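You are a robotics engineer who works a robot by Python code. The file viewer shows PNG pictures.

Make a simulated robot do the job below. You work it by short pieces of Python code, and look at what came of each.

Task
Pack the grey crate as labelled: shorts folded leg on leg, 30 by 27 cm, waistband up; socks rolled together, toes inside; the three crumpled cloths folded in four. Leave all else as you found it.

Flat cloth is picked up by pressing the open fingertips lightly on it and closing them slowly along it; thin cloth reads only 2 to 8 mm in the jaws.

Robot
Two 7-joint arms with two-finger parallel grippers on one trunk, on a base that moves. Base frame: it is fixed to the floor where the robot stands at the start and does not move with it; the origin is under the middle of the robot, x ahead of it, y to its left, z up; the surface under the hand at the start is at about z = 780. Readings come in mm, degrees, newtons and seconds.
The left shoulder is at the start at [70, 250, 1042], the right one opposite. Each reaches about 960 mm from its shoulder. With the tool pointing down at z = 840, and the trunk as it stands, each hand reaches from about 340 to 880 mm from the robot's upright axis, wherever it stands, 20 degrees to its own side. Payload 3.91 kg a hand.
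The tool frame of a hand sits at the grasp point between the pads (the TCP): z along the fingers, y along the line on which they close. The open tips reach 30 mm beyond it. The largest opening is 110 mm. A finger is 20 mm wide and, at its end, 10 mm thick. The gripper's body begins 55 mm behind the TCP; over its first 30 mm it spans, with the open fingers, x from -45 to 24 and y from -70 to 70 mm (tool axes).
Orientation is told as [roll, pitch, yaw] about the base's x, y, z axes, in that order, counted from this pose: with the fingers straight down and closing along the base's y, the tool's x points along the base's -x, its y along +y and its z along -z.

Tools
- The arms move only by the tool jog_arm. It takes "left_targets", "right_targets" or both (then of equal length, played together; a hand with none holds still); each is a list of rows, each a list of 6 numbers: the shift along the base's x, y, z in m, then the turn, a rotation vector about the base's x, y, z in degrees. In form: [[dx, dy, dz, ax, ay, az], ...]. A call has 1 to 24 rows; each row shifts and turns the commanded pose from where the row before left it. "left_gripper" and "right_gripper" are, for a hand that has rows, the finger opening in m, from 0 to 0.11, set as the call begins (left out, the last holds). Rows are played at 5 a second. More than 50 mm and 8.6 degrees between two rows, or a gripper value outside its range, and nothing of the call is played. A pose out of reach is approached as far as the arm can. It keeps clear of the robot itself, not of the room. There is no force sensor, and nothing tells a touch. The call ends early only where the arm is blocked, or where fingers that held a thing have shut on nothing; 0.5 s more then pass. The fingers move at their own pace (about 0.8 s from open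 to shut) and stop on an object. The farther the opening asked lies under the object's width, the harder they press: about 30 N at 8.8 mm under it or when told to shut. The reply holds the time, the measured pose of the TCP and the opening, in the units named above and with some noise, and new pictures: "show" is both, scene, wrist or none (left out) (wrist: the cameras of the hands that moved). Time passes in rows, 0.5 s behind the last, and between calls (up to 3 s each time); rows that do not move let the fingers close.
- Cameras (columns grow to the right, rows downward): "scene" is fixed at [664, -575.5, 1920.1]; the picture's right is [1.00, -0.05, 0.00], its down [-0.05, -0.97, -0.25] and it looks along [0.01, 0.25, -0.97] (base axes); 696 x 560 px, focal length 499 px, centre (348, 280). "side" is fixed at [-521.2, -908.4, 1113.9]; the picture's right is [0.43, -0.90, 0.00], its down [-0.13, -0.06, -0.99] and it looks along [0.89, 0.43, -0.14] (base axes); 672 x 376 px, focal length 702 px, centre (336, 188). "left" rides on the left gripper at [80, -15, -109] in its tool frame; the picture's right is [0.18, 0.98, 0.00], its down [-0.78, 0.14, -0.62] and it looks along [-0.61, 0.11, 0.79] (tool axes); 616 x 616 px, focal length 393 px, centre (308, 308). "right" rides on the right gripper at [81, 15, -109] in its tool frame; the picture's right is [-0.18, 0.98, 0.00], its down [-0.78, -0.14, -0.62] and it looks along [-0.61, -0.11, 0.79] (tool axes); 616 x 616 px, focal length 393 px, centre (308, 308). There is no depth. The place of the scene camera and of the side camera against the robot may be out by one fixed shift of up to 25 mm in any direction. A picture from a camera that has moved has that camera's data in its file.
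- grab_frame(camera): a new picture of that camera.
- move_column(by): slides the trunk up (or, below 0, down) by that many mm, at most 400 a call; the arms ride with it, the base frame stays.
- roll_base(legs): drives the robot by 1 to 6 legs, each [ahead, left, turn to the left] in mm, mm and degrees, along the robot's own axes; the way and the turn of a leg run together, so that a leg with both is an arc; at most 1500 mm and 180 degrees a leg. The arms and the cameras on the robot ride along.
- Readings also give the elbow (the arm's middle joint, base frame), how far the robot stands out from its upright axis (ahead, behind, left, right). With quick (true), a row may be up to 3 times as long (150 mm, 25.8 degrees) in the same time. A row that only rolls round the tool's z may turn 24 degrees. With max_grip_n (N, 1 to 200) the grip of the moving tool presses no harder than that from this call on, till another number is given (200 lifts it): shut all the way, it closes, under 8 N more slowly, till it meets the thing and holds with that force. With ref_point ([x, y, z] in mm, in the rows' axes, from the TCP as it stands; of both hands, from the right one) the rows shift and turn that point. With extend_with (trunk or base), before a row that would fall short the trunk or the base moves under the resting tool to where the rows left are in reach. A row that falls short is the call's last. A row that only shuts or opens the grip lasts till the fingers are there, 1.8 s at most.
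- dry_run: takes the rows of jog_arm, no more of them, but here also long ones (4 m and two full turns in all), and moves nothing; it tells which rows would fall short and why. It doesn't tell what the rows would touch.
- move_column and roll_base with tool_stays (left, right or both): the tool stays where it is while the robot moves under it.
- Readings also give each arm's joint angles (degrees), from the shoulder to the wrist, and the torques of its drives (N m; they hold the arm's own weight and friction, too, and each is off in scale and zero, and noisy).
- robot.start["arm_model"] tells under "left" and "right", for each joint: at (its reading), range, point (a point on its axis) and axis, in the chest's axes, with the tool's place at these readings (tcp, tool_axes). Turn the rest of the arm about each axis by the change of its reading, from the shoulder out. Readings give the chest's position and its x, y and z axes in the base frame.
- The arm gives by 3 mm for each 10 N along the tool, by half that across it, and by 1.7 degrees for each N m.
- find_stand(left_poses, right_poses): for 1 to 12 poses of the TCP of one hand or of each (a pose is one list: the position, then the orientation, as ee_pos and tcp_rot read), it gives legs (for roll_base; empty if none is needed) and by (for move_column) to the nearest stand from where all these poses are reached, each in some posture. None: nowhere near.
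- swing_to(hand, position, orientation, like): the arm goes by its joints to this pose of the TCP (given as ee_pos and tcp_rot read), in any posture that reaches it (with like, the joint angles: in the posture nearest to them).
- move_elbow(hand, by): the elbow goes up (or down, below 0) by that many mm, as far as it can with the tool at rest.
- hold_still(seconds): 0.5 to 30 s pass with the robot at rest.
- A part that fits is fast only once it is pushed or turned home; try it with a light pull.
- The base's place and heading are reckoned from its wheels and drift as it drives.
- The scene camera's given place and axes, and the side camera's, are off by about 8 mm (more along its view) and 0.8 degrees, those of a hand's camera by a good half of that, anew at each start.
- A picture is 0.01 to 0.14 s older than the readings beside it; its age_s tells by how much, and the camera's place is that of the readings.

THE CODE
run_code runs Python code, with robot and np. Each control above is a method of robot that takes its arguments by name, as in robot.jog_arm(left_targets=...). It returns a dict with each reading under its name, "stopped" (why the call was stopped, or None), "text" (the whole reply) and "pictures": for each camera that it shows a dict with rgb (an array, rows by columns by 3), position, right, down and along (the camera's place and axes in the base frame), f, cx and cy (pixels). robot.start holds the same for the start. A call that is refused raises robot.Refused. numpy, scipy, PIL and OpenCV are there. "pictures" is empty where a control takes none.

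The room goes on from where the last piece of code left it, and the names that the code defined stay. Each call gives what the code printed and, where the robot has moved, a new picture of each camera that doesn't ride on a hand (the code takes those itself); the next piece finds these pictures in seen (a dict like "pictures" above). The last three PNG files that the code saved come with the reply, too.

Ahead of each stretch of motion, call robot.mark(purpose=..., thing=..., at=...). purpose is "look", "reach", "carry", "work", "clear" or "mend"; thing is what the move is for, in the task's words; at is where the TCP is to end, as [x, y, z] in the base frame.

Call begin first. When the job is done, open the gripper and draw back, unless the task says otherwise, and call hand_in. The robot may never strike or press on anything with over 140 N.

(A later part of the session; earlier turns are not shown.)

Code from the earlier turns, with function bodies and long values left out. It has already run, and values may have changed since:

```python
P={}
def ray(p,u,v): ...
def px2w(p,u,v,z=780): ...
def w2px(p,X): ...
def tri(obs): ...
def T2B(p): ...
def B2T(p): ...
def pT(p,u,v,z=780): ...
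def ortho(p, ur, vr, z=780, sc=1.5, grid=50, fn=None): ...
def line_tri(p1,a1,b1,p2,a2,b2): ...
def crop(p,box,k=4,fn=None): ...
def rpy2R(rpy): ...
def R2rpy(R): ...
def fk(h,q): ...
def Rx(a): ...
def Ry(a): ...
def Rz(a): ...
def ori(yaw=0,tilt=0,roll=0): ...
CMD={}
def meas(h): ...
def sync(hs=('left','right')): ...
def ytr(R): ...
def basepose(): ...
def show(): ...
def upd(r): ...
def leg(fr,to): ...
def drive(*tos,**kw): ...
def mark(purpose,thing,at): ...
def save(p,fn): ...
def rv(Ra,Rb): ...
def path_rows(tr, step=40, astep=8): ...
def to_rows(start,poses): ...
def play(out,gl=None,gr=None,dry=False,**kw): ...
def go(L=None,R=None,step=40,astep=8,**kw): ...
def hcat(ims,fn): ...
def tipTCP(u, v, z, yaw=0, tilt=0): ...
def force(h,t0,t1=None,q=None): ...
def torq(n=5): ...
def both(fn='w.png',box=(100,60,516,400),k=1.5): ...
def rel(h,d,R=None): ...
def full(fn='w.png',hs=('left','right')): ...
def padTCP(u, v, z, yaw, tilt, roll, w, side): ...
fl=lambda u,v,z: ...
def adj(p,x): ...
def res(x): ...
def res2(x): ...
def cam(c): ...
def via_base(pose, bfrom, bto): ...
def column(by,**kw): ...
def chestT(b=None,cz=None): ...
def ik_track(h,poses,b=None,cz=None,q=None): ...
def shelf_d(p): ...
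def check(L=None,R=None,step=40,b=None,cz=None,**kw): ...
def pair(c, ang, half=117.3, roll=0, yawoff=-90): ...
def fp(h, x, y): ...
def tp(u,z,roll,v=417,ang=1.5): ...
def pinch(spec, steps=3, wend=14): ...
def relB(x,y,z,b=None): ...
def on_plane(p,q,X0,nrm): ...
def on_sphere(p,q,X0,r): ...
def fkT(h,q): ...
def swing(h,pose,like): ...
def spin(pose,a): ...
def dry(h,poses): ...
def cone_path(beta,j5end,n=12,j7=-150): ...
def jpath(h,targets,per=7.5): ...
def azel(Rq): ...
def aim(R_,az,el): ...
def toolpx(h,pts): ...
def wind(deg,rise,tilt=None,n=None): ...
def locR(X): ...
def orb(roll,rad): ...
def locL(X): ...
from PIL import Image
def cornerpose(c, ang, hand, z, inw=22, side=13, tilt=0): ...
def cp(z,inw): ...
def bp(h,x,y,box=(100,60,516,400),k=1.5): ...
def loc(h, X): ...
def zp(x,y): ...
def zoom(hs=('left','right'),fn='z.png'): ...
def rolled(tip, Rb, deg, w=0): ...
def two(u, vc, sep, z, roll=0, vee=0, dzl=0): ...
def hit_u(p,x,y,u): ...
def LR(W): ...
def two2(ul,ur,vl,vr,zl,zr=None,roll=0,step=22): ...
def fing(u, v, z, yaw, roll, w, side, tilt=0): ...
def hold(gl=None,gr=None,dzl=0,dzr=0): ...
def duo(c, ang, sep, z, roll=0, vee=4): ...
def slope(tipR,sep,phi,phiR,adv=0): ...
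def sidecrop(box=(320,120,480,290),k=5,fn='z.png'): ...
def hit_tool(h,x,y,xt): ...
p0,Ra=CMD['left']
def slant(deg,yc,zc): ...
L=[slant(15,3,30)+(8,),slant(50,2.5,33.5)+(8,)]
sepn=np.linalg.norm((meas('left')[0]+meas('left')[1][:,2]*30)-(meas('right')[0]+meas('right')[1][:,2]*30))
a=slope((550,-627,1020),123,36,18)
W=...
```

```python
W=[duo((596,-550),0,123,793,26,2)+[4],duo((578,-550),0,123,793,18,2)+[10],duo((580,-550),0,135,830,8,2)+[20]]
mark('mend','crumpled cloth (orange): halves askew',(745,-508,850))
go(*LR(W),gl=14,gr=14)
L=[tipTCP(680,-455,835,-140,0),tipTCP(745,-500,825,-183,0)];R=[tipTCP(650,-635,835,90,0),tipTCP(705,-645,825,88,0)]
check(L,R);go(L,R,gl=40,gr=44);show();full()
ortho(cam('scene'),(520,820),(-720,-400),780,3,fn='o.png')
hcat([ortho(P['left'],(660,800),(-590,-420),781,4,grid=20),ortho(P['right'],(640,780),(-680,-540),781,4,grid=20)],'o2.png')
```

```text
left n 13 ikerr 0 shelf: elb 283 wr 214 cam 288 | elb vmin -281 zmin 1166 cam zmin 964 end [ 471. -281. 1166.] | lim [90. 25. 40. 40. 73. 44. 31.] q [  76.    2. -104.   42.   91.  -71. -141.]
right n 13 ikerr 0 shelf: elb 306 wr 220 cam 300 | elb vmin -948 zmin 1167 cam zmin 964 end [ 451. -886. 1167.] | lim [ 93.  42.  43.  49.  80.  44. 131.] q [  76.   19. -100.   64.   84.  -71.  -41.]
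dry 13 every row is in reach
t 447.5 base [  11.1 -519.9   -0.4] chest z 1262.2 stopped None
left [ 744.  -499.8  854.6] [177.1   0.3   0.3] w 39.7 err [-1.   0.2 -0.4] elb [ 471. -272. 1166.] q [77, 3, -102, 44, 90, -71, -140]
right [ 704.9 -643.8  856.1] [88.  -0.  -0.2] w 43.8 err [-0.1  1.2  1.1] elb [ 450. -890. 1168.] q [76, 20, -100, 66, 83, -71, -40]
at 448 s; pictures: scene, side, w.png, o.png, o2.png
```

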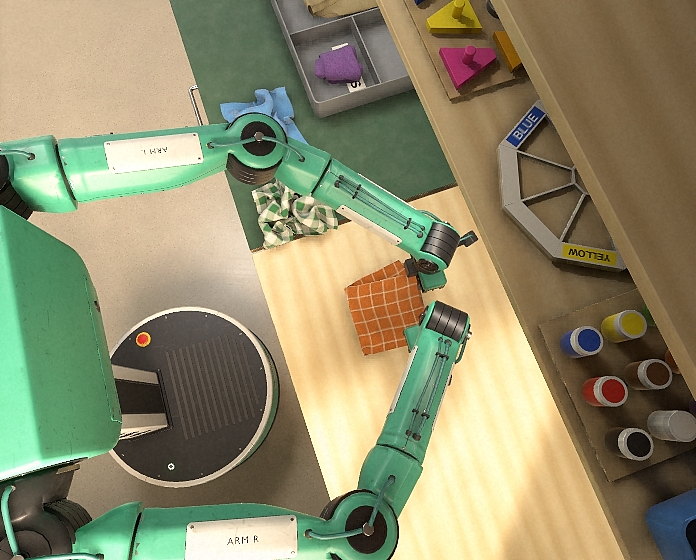

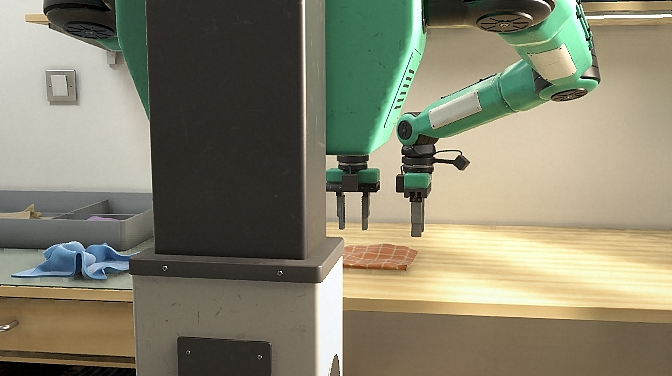

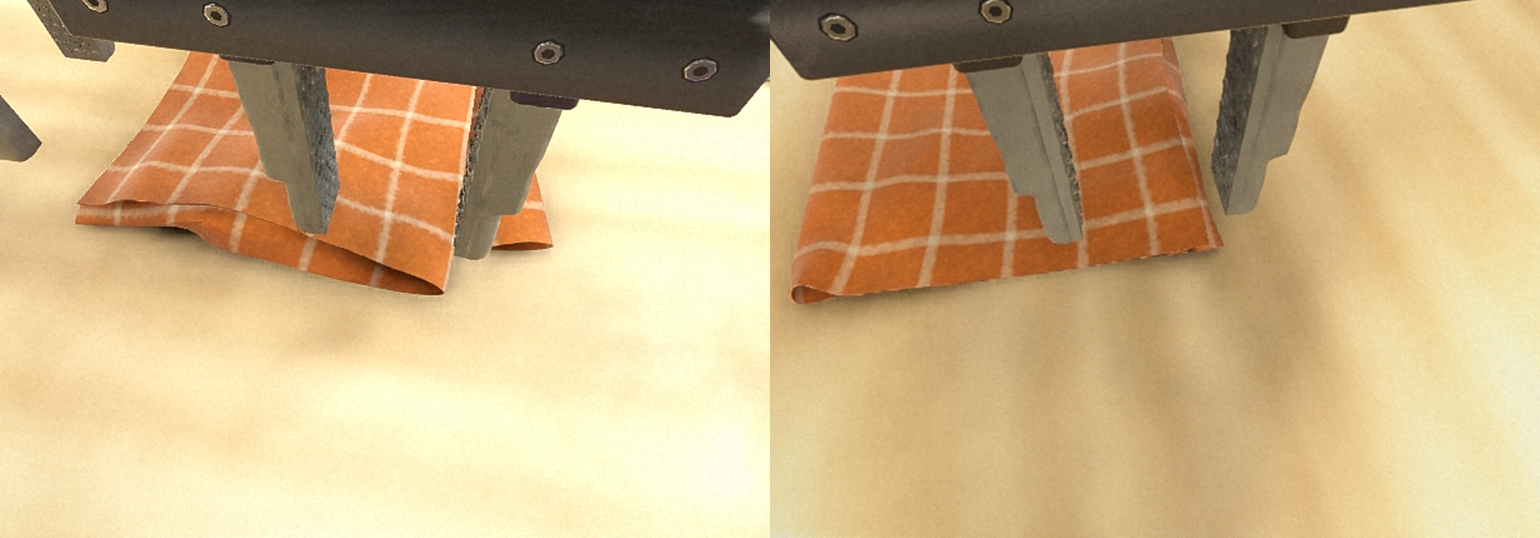

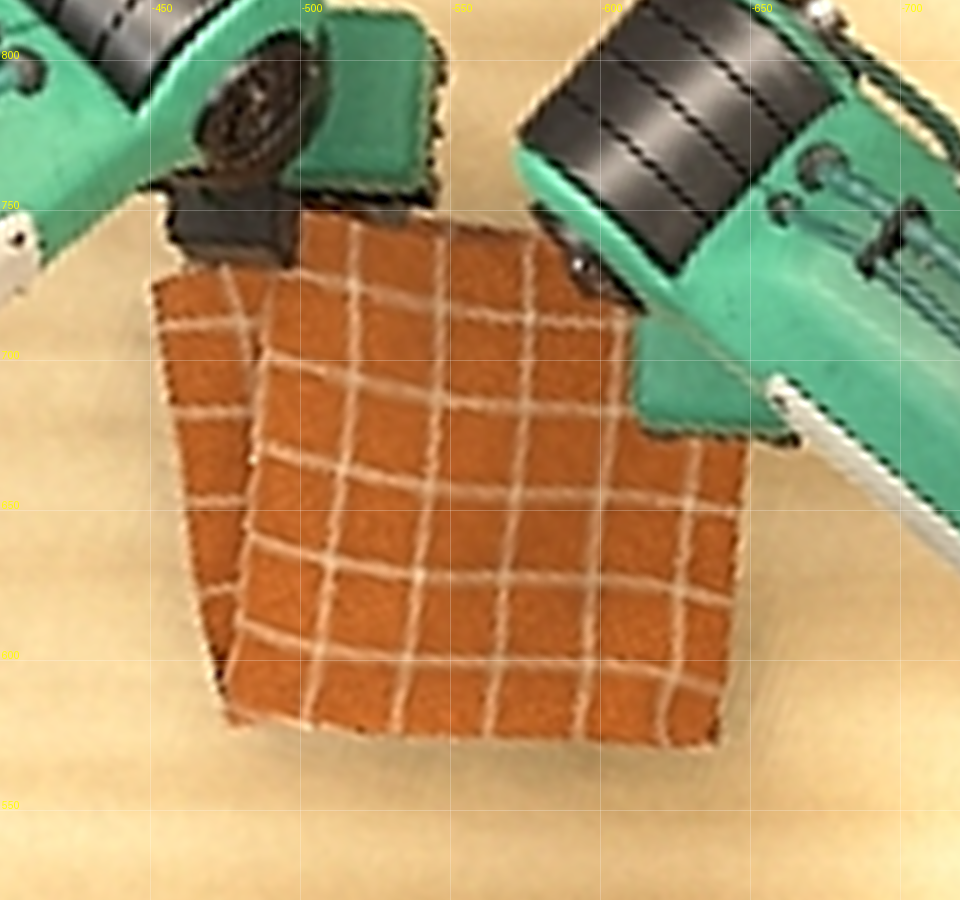

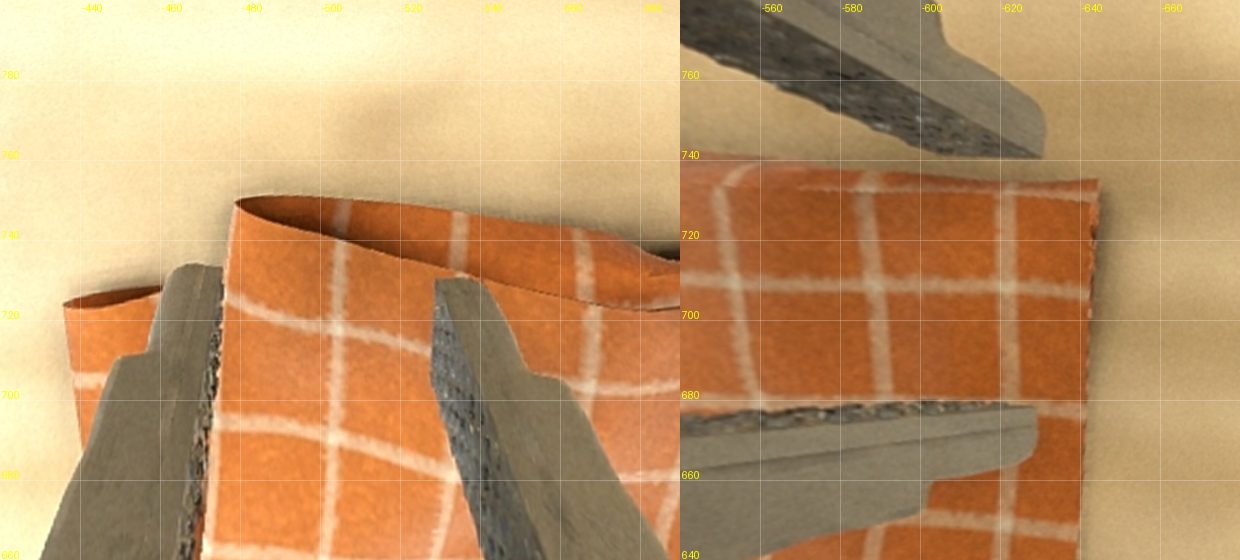

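```python
L=[tipTCP(746,-506,792,-183,0)+(15,),tipTCP(746,-506,777.0,-183,0)+(6,)];R=[tipTCP(705,-634,792,88,0)+(15,),tipTCP(705,-634,777.8,88,0)+(6,)]
mark('reach','crumpled cloth (orange), upper half',L[-1][0])
go(L,R);show();zoom(fn='z0.png');hold(26,28);zoom();show()
```

```text
t 449.1 base [  11.1 -519.9   -0.4] chest z 1262.4 stopped None
left [ 746.3 -505.9  809.6] [177.1   0.2   0.2] w 39.7 err [0.3 0.1 2.6] elb [ 460. -304. 1135.] q [72, -2, -102, 34, 88, -69, -144]
right [ 705.  -632.9  809.8] [88.  -0.  -0.3] w 43.8 err [0.  1.1 2. ] elb [ 449. -867. 1143.] q [73, 16, -101, 60, 82, -68, -42]
t 454.3 base [  11.1 -519.9   -0.4] chest z 1261.5 stopped None
left [ 746.2 -506.4  809.5] [177.1  -0.1   0.1] w 24.6 err [ 0.2 -0.4  2.5] elb [ 463. -304. 1140.] q [73, -2, -104, 35, 91, -68, -144]
right [ 705.4 -632.8  809.6] [88.1  0.3 -0.4] w 28.5 err [0.4 1.2 1.8] elb [ 450. -868. 1142.] q [73, 17, -101, 60, 82, -68, -42]
at 454 s; pictures: scene, side, z0.png, z.png
```

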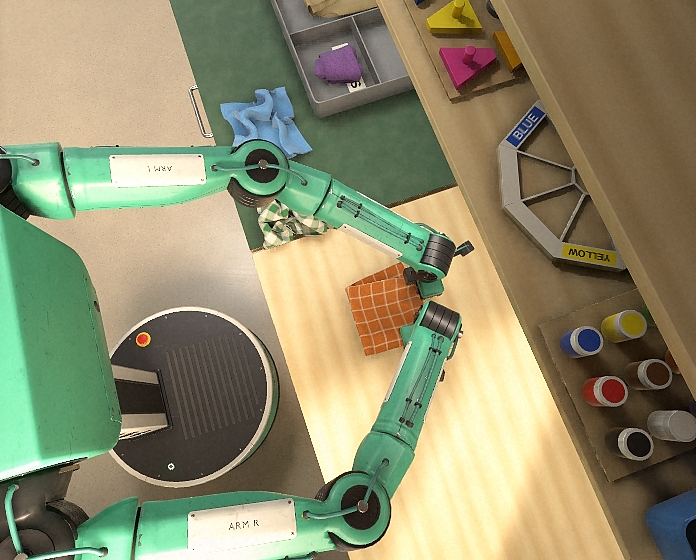

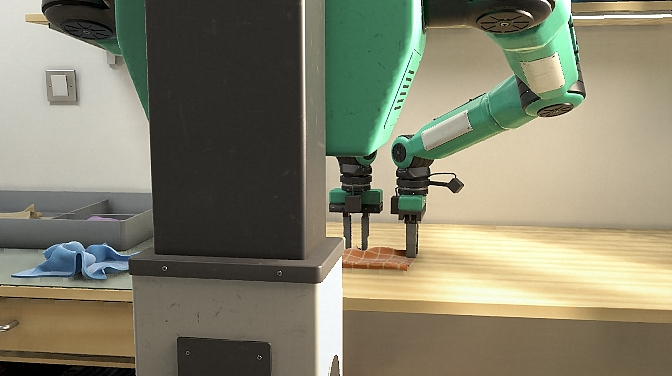

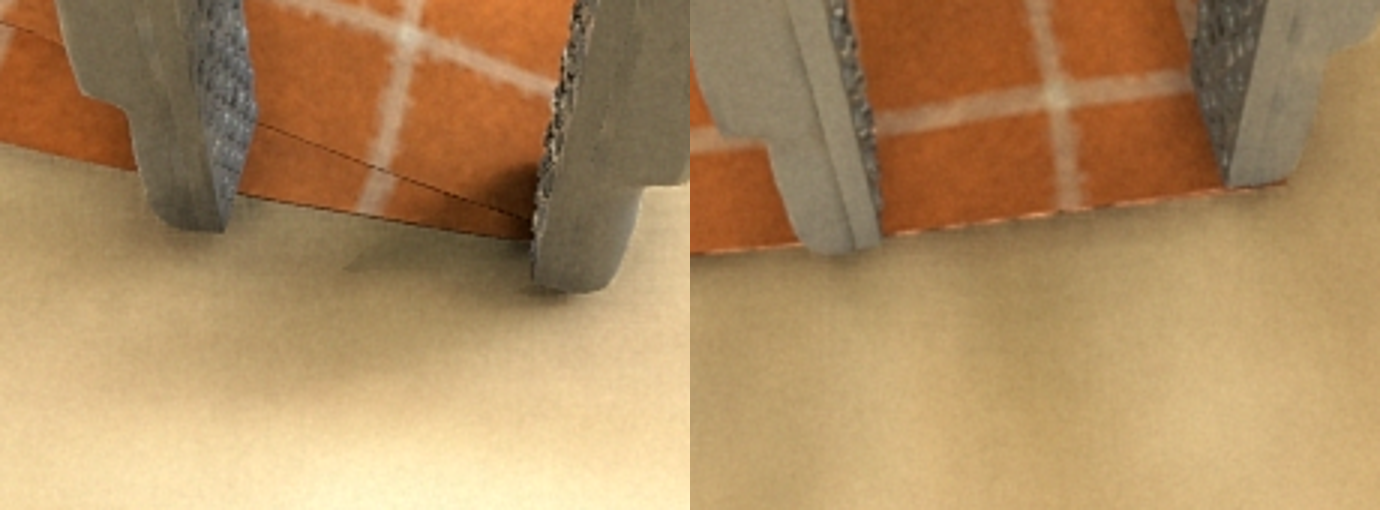

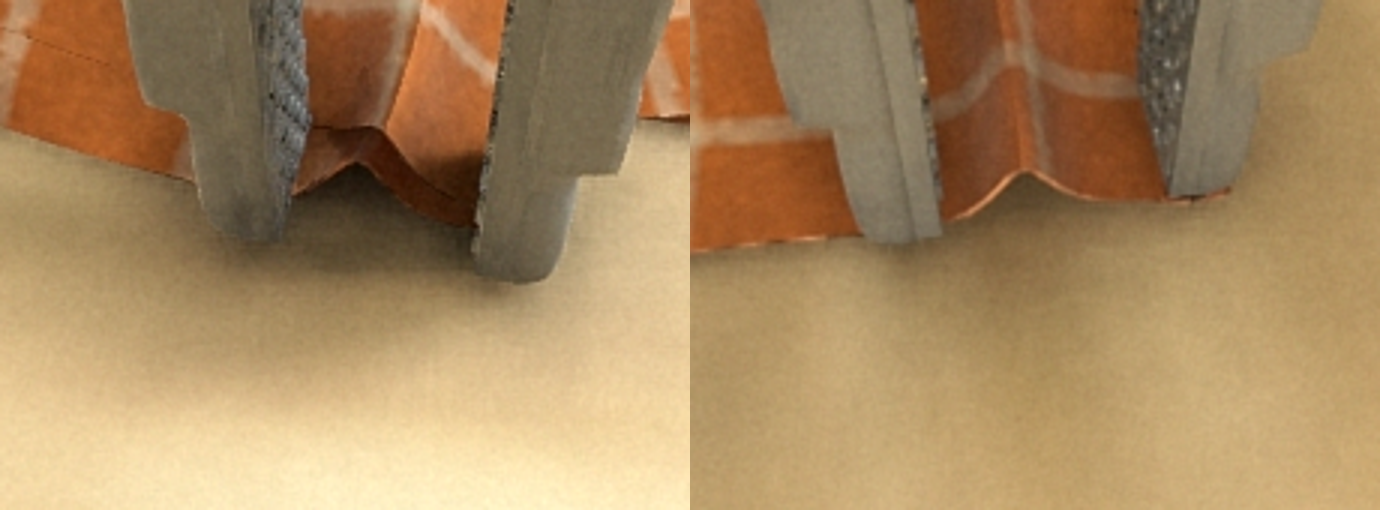

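```python
hold(14,14);hold(0,0);show()
def tp(u,v,z,yaw,tilt=0,roll=0):
    R=Ry(-roll)@ori(yaw,tilt,0);return np.array([u,v,z])-R[:,2]*30,R
L=[tp(730,-506,815,-182,0,3)+(12,),tp(665,-505,875,-180,0,14)+(25,),tp(590,-504,935,-178,0,28)+(25,)]
R=[tp(695,-633,808,88,2,0)+(12,),tp(640,-632,855,90,5,0)+(25,),tp(580,-632,900,92,7,5)+(25,)]
check(L,R)
mark('mend','crumpled cloth (orange): open the second fold',L[-1][0])
go(L,R);show();full();sidecrop((300,140,460,300))
```

```text
t 461.2 base [  11.1 -519.9   -0.4] chest z 1261.5 stopped None
left [ 745.7 -506.5  809.3] [177.1   0.2   0. ] w 4.2 err [-0.3 -0.5  2.3] elb [ 462. -305. 1139.] q [73, -2, -104, 35, 91, -68, -144]
right [ 705.4 -632.8  809.7] [88.1 -0.2 -0.1] w 2.2 err [0.4 1.2 1.9] elb [ 449. -866. 1142.] q [73, 16, -101, 60, 82, -68, -42]
left n 12 ikerr 0 shelf: elb 270 wr 213 cam 217 | elb vmin -298 zmin 1143 cam zmin 927 end [ 468. -162. 1270.] | lim [78. 22. 34. 35. 74. 44. 30.] q [  92.   19. -113.  108.   55.  -71.  -77.]
right n 12 ikerr 0 shelf: elb 313 wr 214 cam 288 | elb vmin -987 zmin 1143 cam zmin 924 end [ 411. -987. 1203.] | lim [ 90.  40.  47.  42.  80.  45. 130.] q [ 80.  35. -99. 102.  77. -69. -23.]
dry 12 every row is in reach
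t 464.1 base [  11.1 -519.9   -0.4] chest z 1262.5 stopped None
left [ 575.5 -504.1  961.9] [-177.4  -27.8    1.5] w 1.8 err [-0.4 -0.1  0.4] elb [ 467. -156. 1265.] q [91, 19, -112, 109, 54, -72, -77]
right [ 577.4 -634.3  931.2] [92.5  6.8 -5.4] w 2.2 err [-0.2  1.4  1.5] elb [ 411. -987. 1207.] q [81, 35, -100, 103, 76, -69, -22]
at 464 s; pictures: scene, side, w.png, z.png
```

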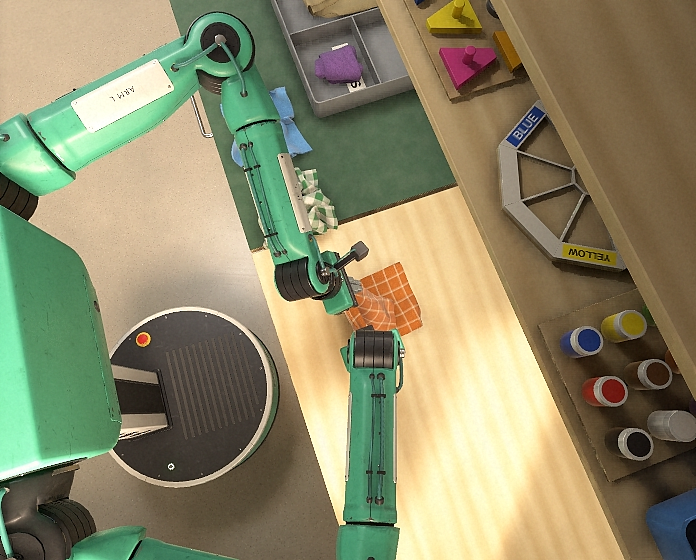

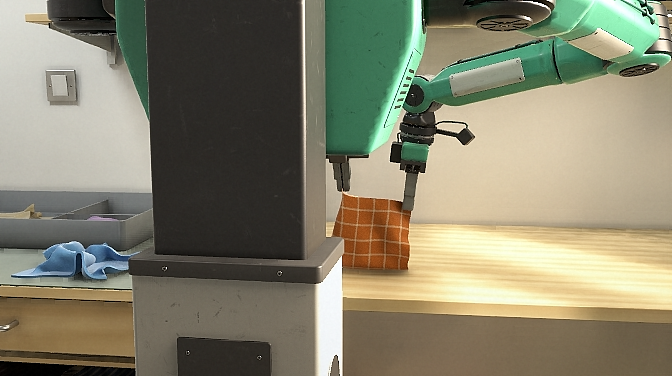

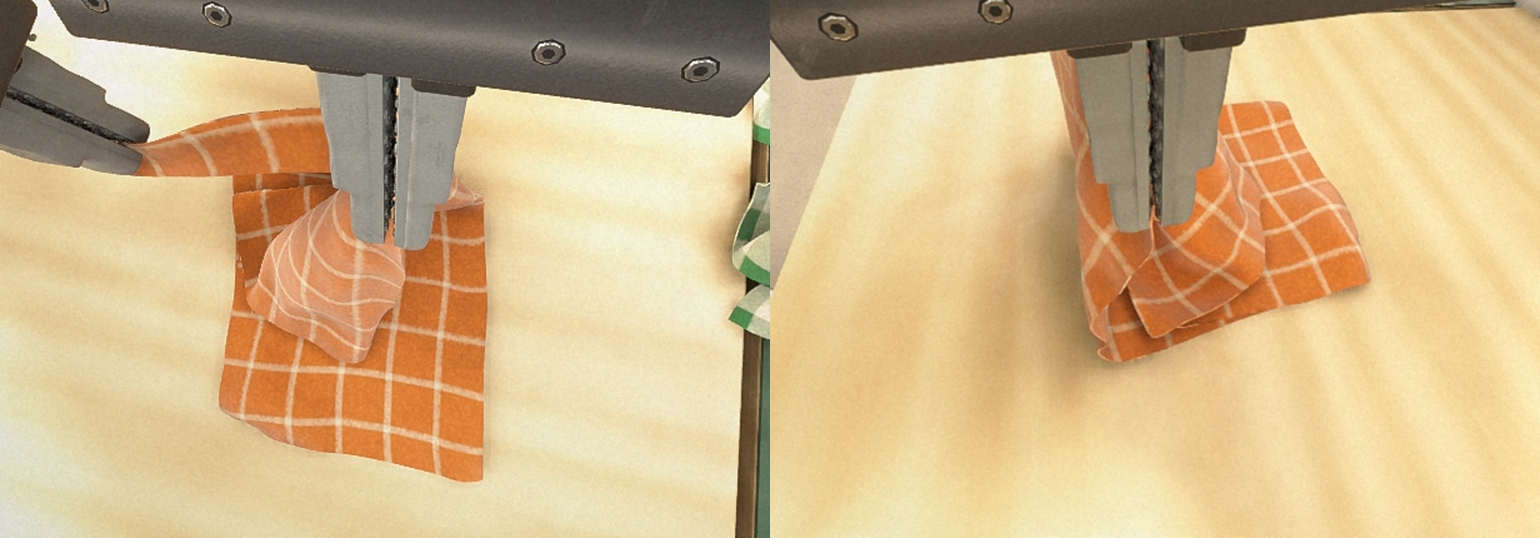

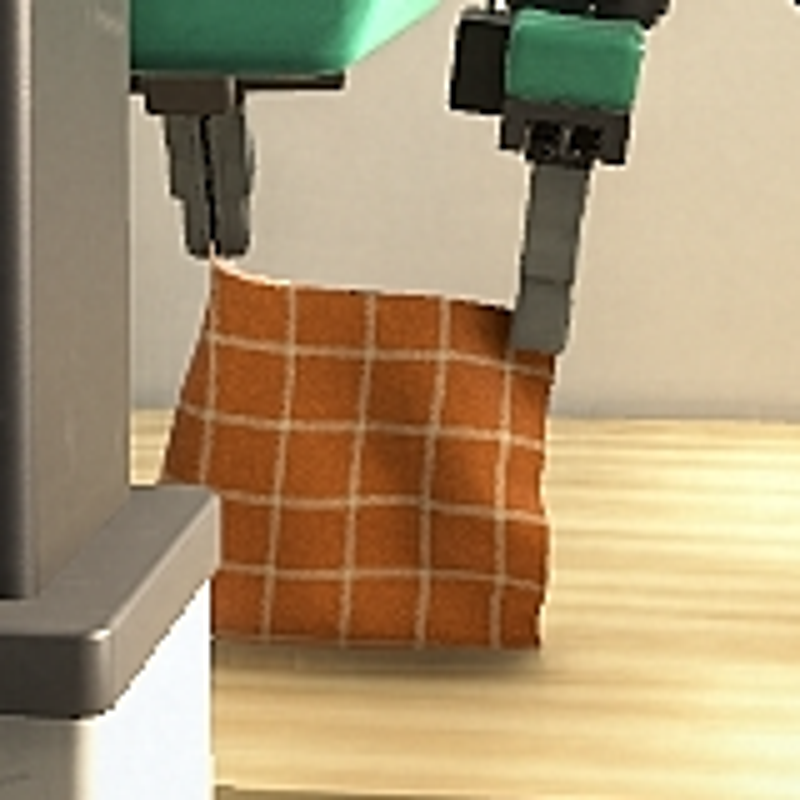

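```python
L=[tp(535,-505,922,-178,0,30)+(20,),tp(478,-508,875,-176,0,30)+(22,),tp(438,-508,812,-174,0,28)+(20,)]
R=[tp(530,-620,855,93,11,8)+(20,),tp(484,-620,806,95,12,10)+(22,),tp(474,-634,796,97,10,10)+(20,)]
check(L,R)
mark('mend','crumpled cloth (orange): open the second fold',L[-1][0])
go(L,R);show();full()
ortho(cam('scene'),(400,780),(-700,-380),780,3,fn='o.png')
```

```text
left n 12 ikerr 0 shelf: elb 273 wr 303 cam 235 | elb vmin -194 zmin 1157 cam zmin 972 end [ 461. -194. 1157.] | lim [ 79.  37.  25.  24. 111.  34.  97.] q [  76.   14. -122.  118.   34.  -81.  -52.]
right n 12 ikerr 0 shelf: elb 340 wr 250 cam 308 | elb vmin -1011 zmin 1144 cam zmin 919 end [  377. -1011.  1144.] | lim [ 91.  59.  40.  30.  89.  48. 150.] q [  69.   39. -107.  114.   53.  -59.  -12.]
dry 12 every row is in reach
t 467.3 base [  11.1 -519.9   -0.4] chest z 1262.0 stopped None
left [ 423.8 -509.2  838.5] [-173.   -28.2    3.9] w 1.9 err [-0.2 -1.2  0. ] elb [ 461. -192. 1154.] q [76, 14, -122, 119, 32, -82, -52]
right [ 468.5 -637.9  825.6] [ 98.6   8.8 -10.1] w 2.2 err [-1.   1.2  0.4] elb [  377. -1011.  1144.] q [70, 40, -108, 115, 52, -60, -11]
at 467 s; pictures: scene, side, w.png, o.png
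```

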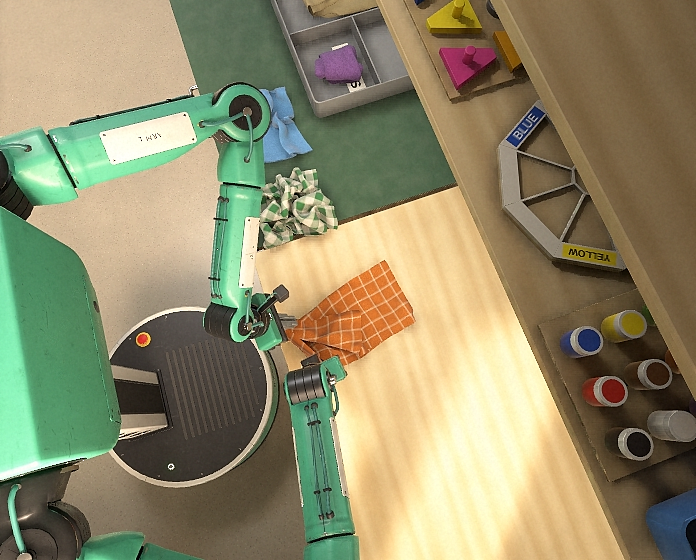

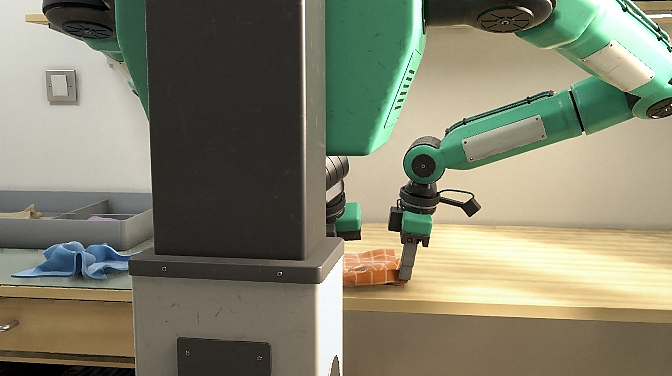

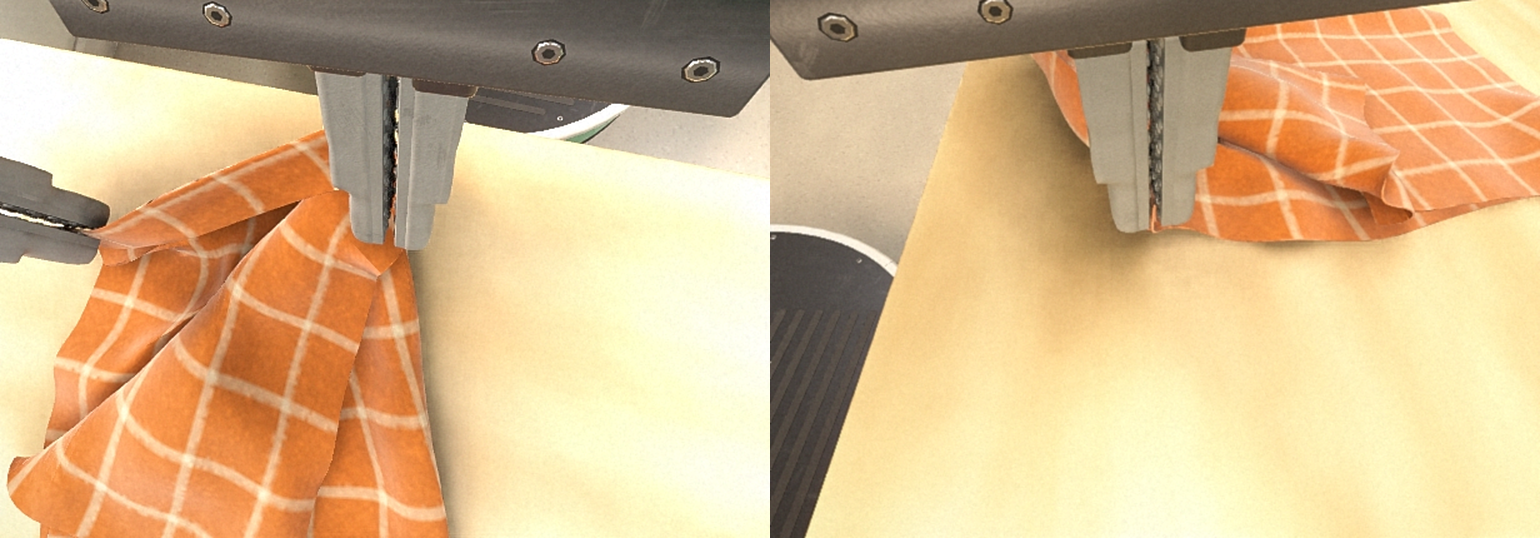

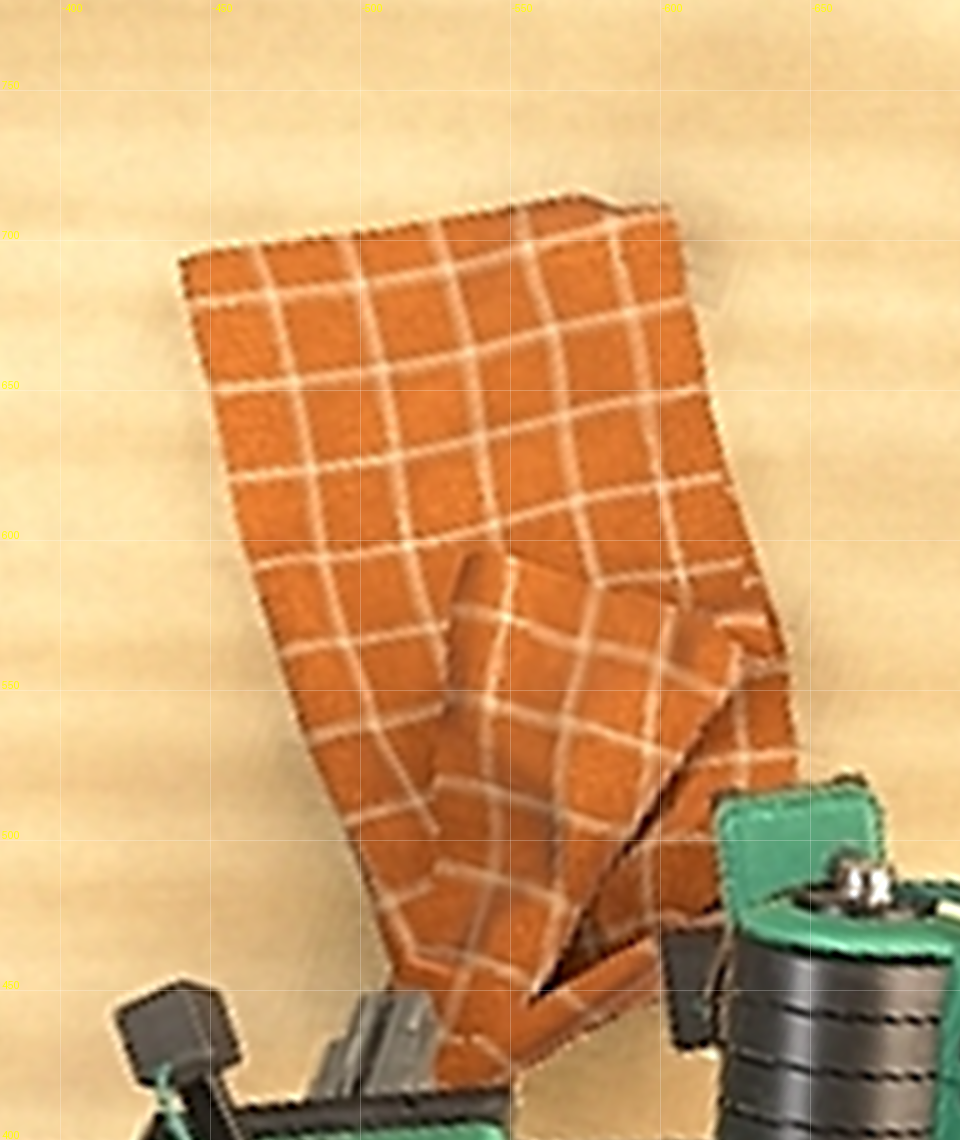

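```python
L=[tp(430,-500,850,-170,0,25)+(15,),tp(470,-480,900,-130,20,10),tp(500,-500,900,-90,55,0)]
R=[tp(476,-636,800,97,10,10)+(15,),tp(500,-680,930,92,3,0),tp(520,-720,1090,90,0,0)]
check(L,R)
mark('mend','crumpled cloth (orange): hang it out again',(520,-720,1280))
go(L,R,gl=44);column(160);show();full();sidecrop((330,10,530,290),4)
ortho(cam('scene'),(380,680),(-860,-560),930,3,fn='o.png')
```

```text
left n 17 ikerr 0 shelf: elb 293 wr 297 cam 325 | elb vmin -187 zmin 1100 cam zmin 914 end [ 329.    1. 1100.] | lim [ 92.  38.  27.  21.  64.  32. 120.] q [ 56.  46. -84. 109. 100. -34. -49.]
right n 17 ikerr 0 shelf: elb 363 wr 222 cam 224 | elb vmin -1054 zmin 1146 cam zmin 921 end [  359. -1054.  1307.] | lim [ 71.  62.  39.  27.  67.  25. 149.] q [ 99.  47. -94. 115.  97. -90. -23.]
dry 17 every row is in reach
t 473.7 base [  11.1 -519.9   -0.4] chest z 1421.7 stopped None
left [ 499.1 -474.6 1076.6] [-90.4  54.9   0.5] w 44.0 err [0. 0. 0.] elb [ 328.    4. 1262.] q [56, 46, -85, 110, 99, -33, -48]
right [ 521.3 -719.2 1280. ] [90.  -0.1 -0.3] w 2.1 err [0. 0. 0.] elb [  358. -1055.  1467.] q [99, 48, -93, 116, 97, -90, -22]
at 475 s; pictures: scene, side, w.png, z.png, o.png
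```

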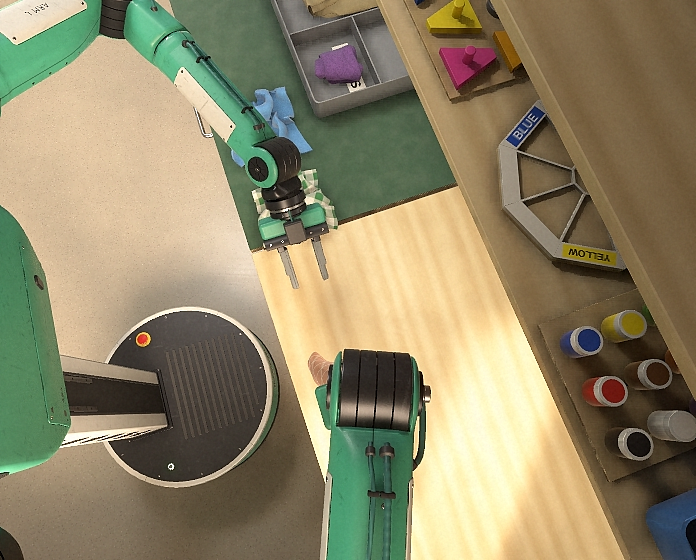

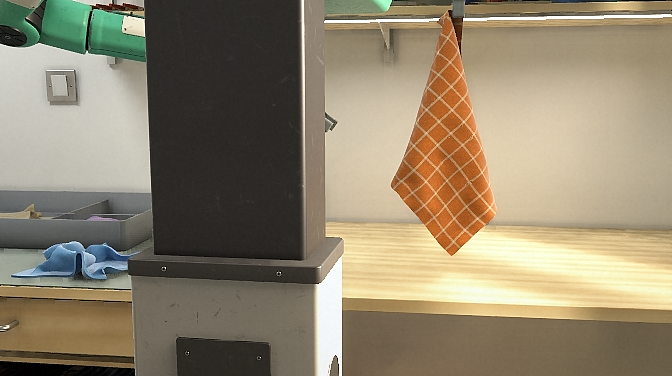

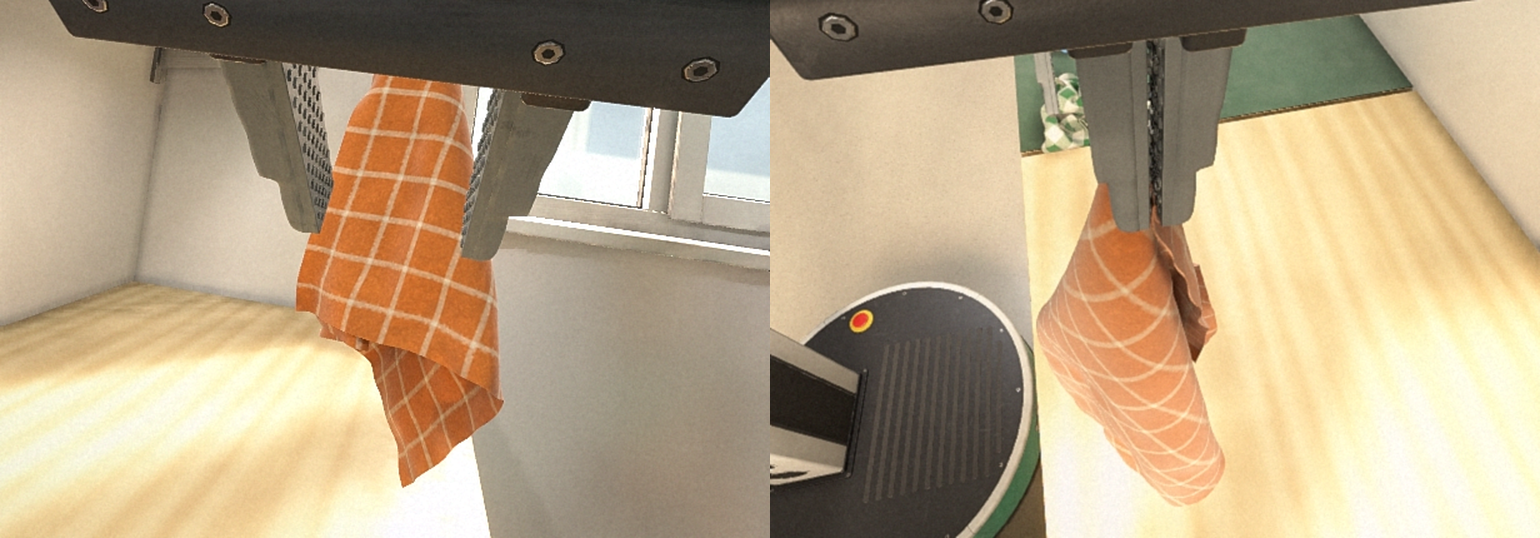

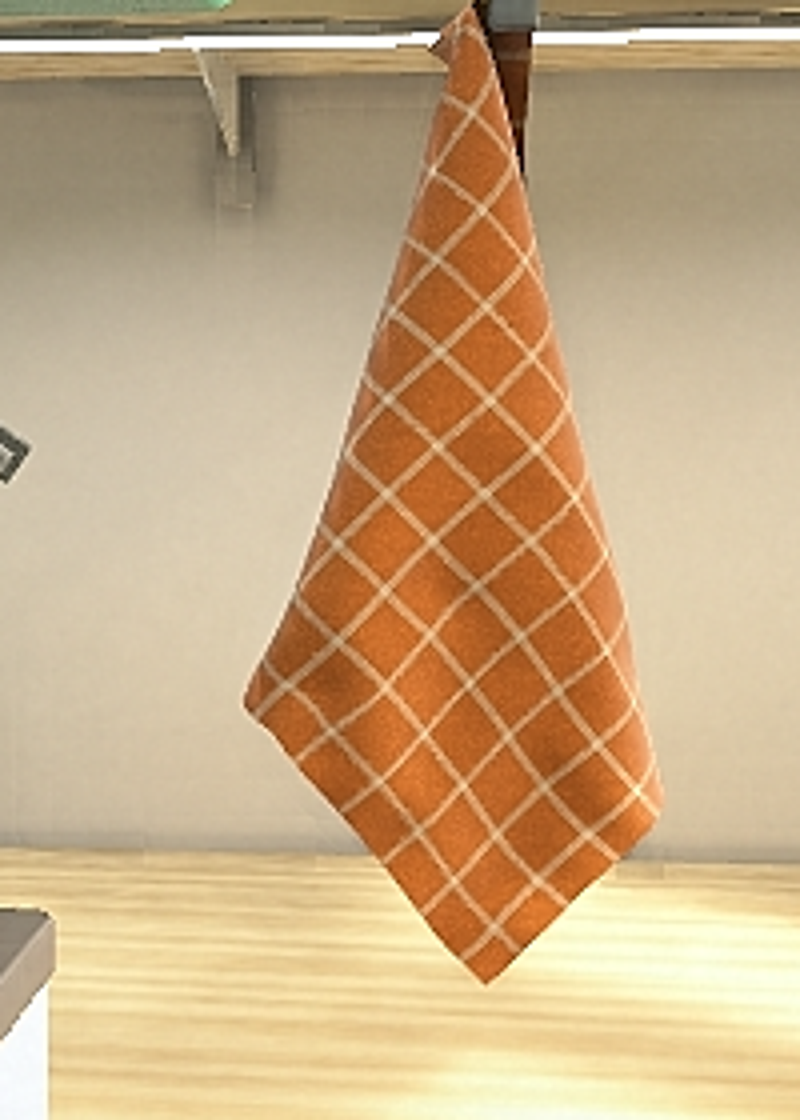

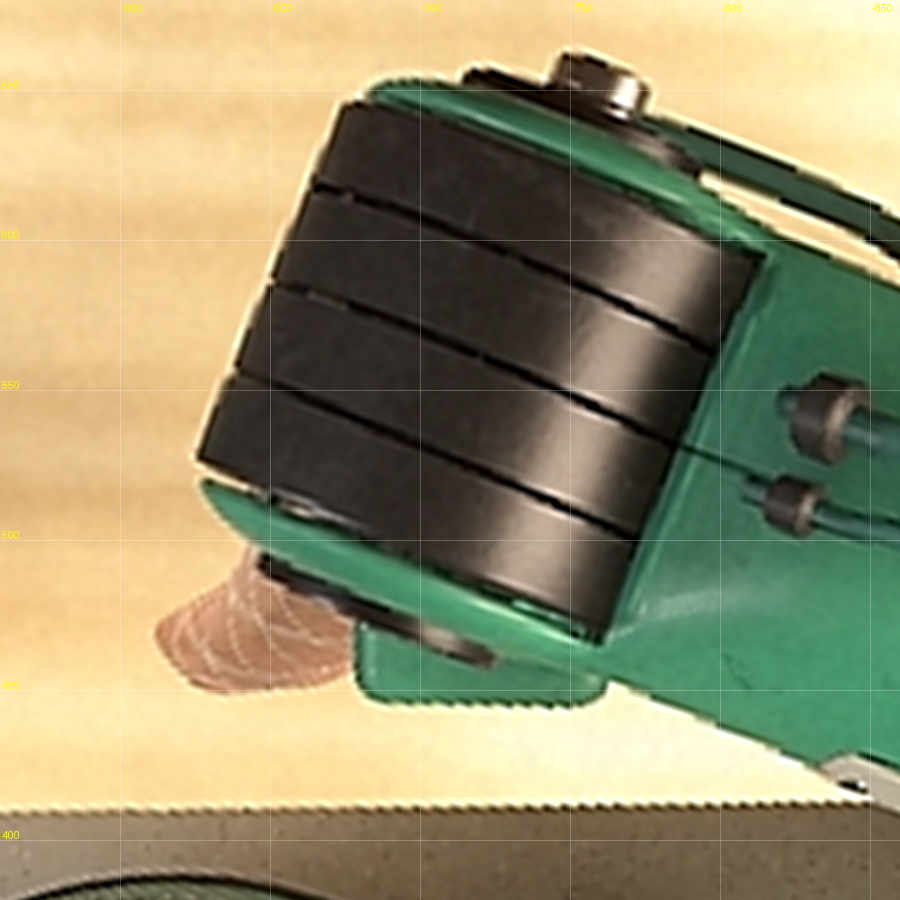

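```python
a=Image.fromarray(P['left']['rgb']).crop((250,110,420,300)).rotate(180).resize((680,760),Image.BICUBIC)
b=Image.fromarray(P['right']['rgb']).crop((220,110,390,300)).rotate(180).resize((680,760),Image.BICUBIC)
hcat([a,b],'z.png')
for xy in[(1217,322),(1196,360),(1205,335),(1198,268)]:
    X,e=tri([(P['left'],*fp('left',297,308)),(P['right'],*fp('right',*xy))]);print(xy,B2T(X).round(),e)
    X,e=tri([(P['left'],*fp('left',322,337)),(P['right'],*fp('right',*xy))]);print('   C4?',B2T(X).round(),e)
X,e=tri([(P['left'],*fp('left',503,402)),(P['side'],391,185)]);print('left fold end',B2T(X).round(),e)
X,e=tri([(P['left'],*fp('left',403,487)),(P['side'],451.5,256)]);print('bottom',B2T(X).round(),e)
```

```text
(1217, 322) [ 577. -678.  974.] [array([7.3, 2.8]), array([ 5.8, -2.7])]
   C4? [ 568. -675.  960.] [array([20.1,  7.7]), array([16., -6.])]
(1196, 360) [ 568. -699.  965.] [array([-7.9, -2.3]), array([-6.7,  3. ])]
   C4? [ 558. -698.  949.] [array([4.6, 1.5]), array([ 3.9, -1.5])]
(1205, 335) [ 572. -684.  970.] [array([-0.,  0.]), array([-0.1, -0. ])]
   C4? [ 563. -682.  956.] [array([12.6,  4.4]), array([10.1, -3.8])]
(1198, 268) [ 569. -634.  987.] [array([10.7,  4.2]), array([ 7.2, -3.3])]
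   C4? [ 560. -630.  976.] [array([23.7,  9.2]), array([15.8, -5.9])]
left fold end [ 436. -618.  963.] [array([0.5, 5.2]), array([-0.7,  1.7])]
bottom [ 480. -724.  837.] [array([-0.1, -3.2]), array([ 0.8, -1.3])]
at 475 s; pictures: z.png
```

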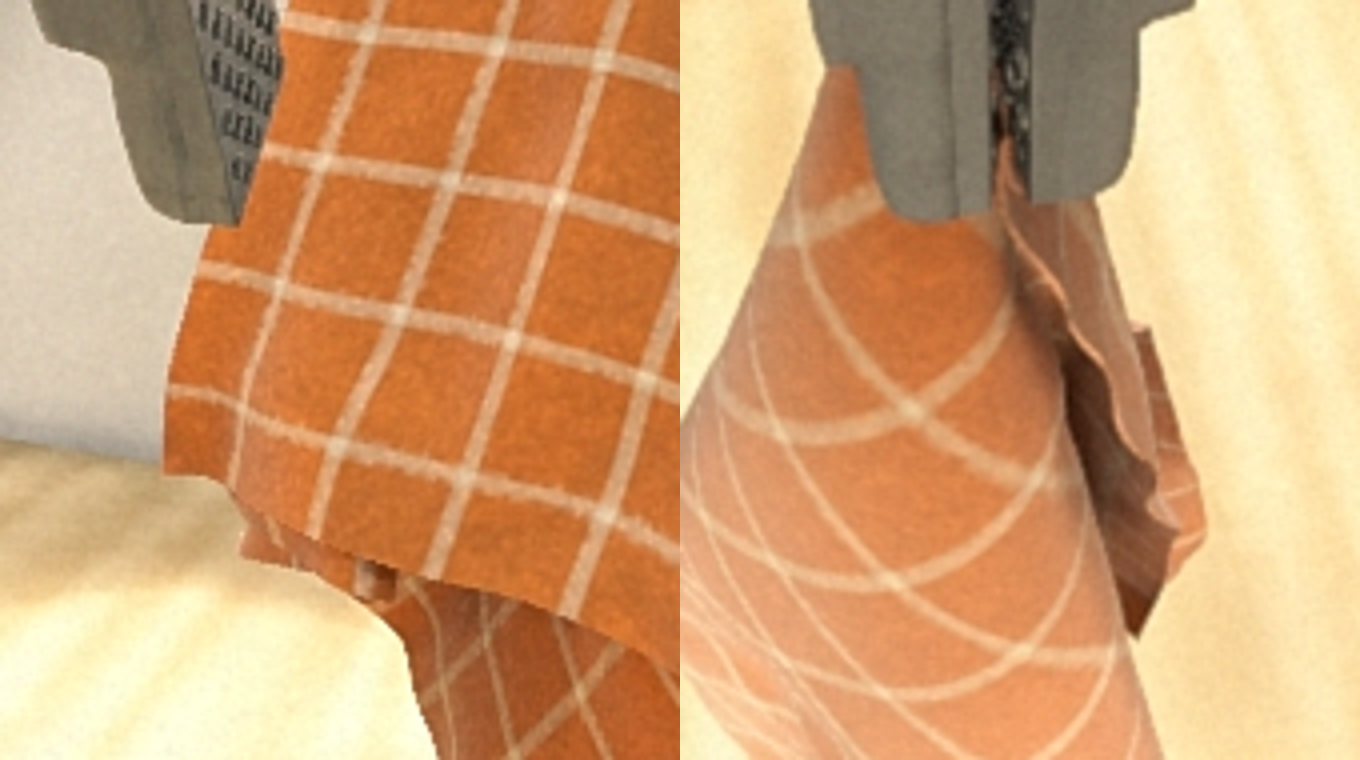

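```python
L=[tp(480,-545,1020,-90,70,0),tp(466,-590,992,-90,80,0)]
R=[tp(521,-719,1250,147,0,0),tp(521,-719,1250,204,0,0)]
check(L,R)
mark('mend','crumpled cloth (orange): take the next corner',L[-1][0])
go(L,R,astep=7,gl=28);show();full();sidecrop((330,10,530,290),4)
ortho(cam('scene'),(380,680),(-800,-500),980,3,fn='o.png')
```

```text
left n 16 ikerr 0 shelf: elb 416 wr 261 cam 315 | elb vmin -82 zmin 1113 cam zmin 937 end [ 253.  -82. 1113.] | lim [93. 54. 63. 36. 38. 81. 78.] q [ 27.  31. -66.  93. 126. -34. -94.]
right n 16 ikerr 0 shelf: elb 380 wr 221 cam 141 | elb vmin -1053 zmin 1453 cam zmin 1389 end [  362. -1053.  1453.] | lim [71. 70. 54. 29. 67. 23. 36.] q [  96.   47.  -90.  115.   96.  -92. -136.]
dry 16 every row is in reach
t 479.9 base [  11.1 -519.9   -0.4] chest z 1422.6 stopped None
left [ 465.7 -560.9  997.5] [-88.2  80.2  -1.9] w 28.0 err [-0.3 -0.4  0.3] elb [ 249.  -81. 1112.] q [27, 31, -65, 94, 125, -34, -93]
right [ 519.5 -719.4 1281.3] [-156.1    0.1   -0.3] w 2.2 err [-1.5 -0.4  1.3] elb [  359. -1055.  1456.] q [97, 48, -90, 116, 96, -92, -136]
at 481 s; pictures: scene, side, w.png, z.png, o.png
```

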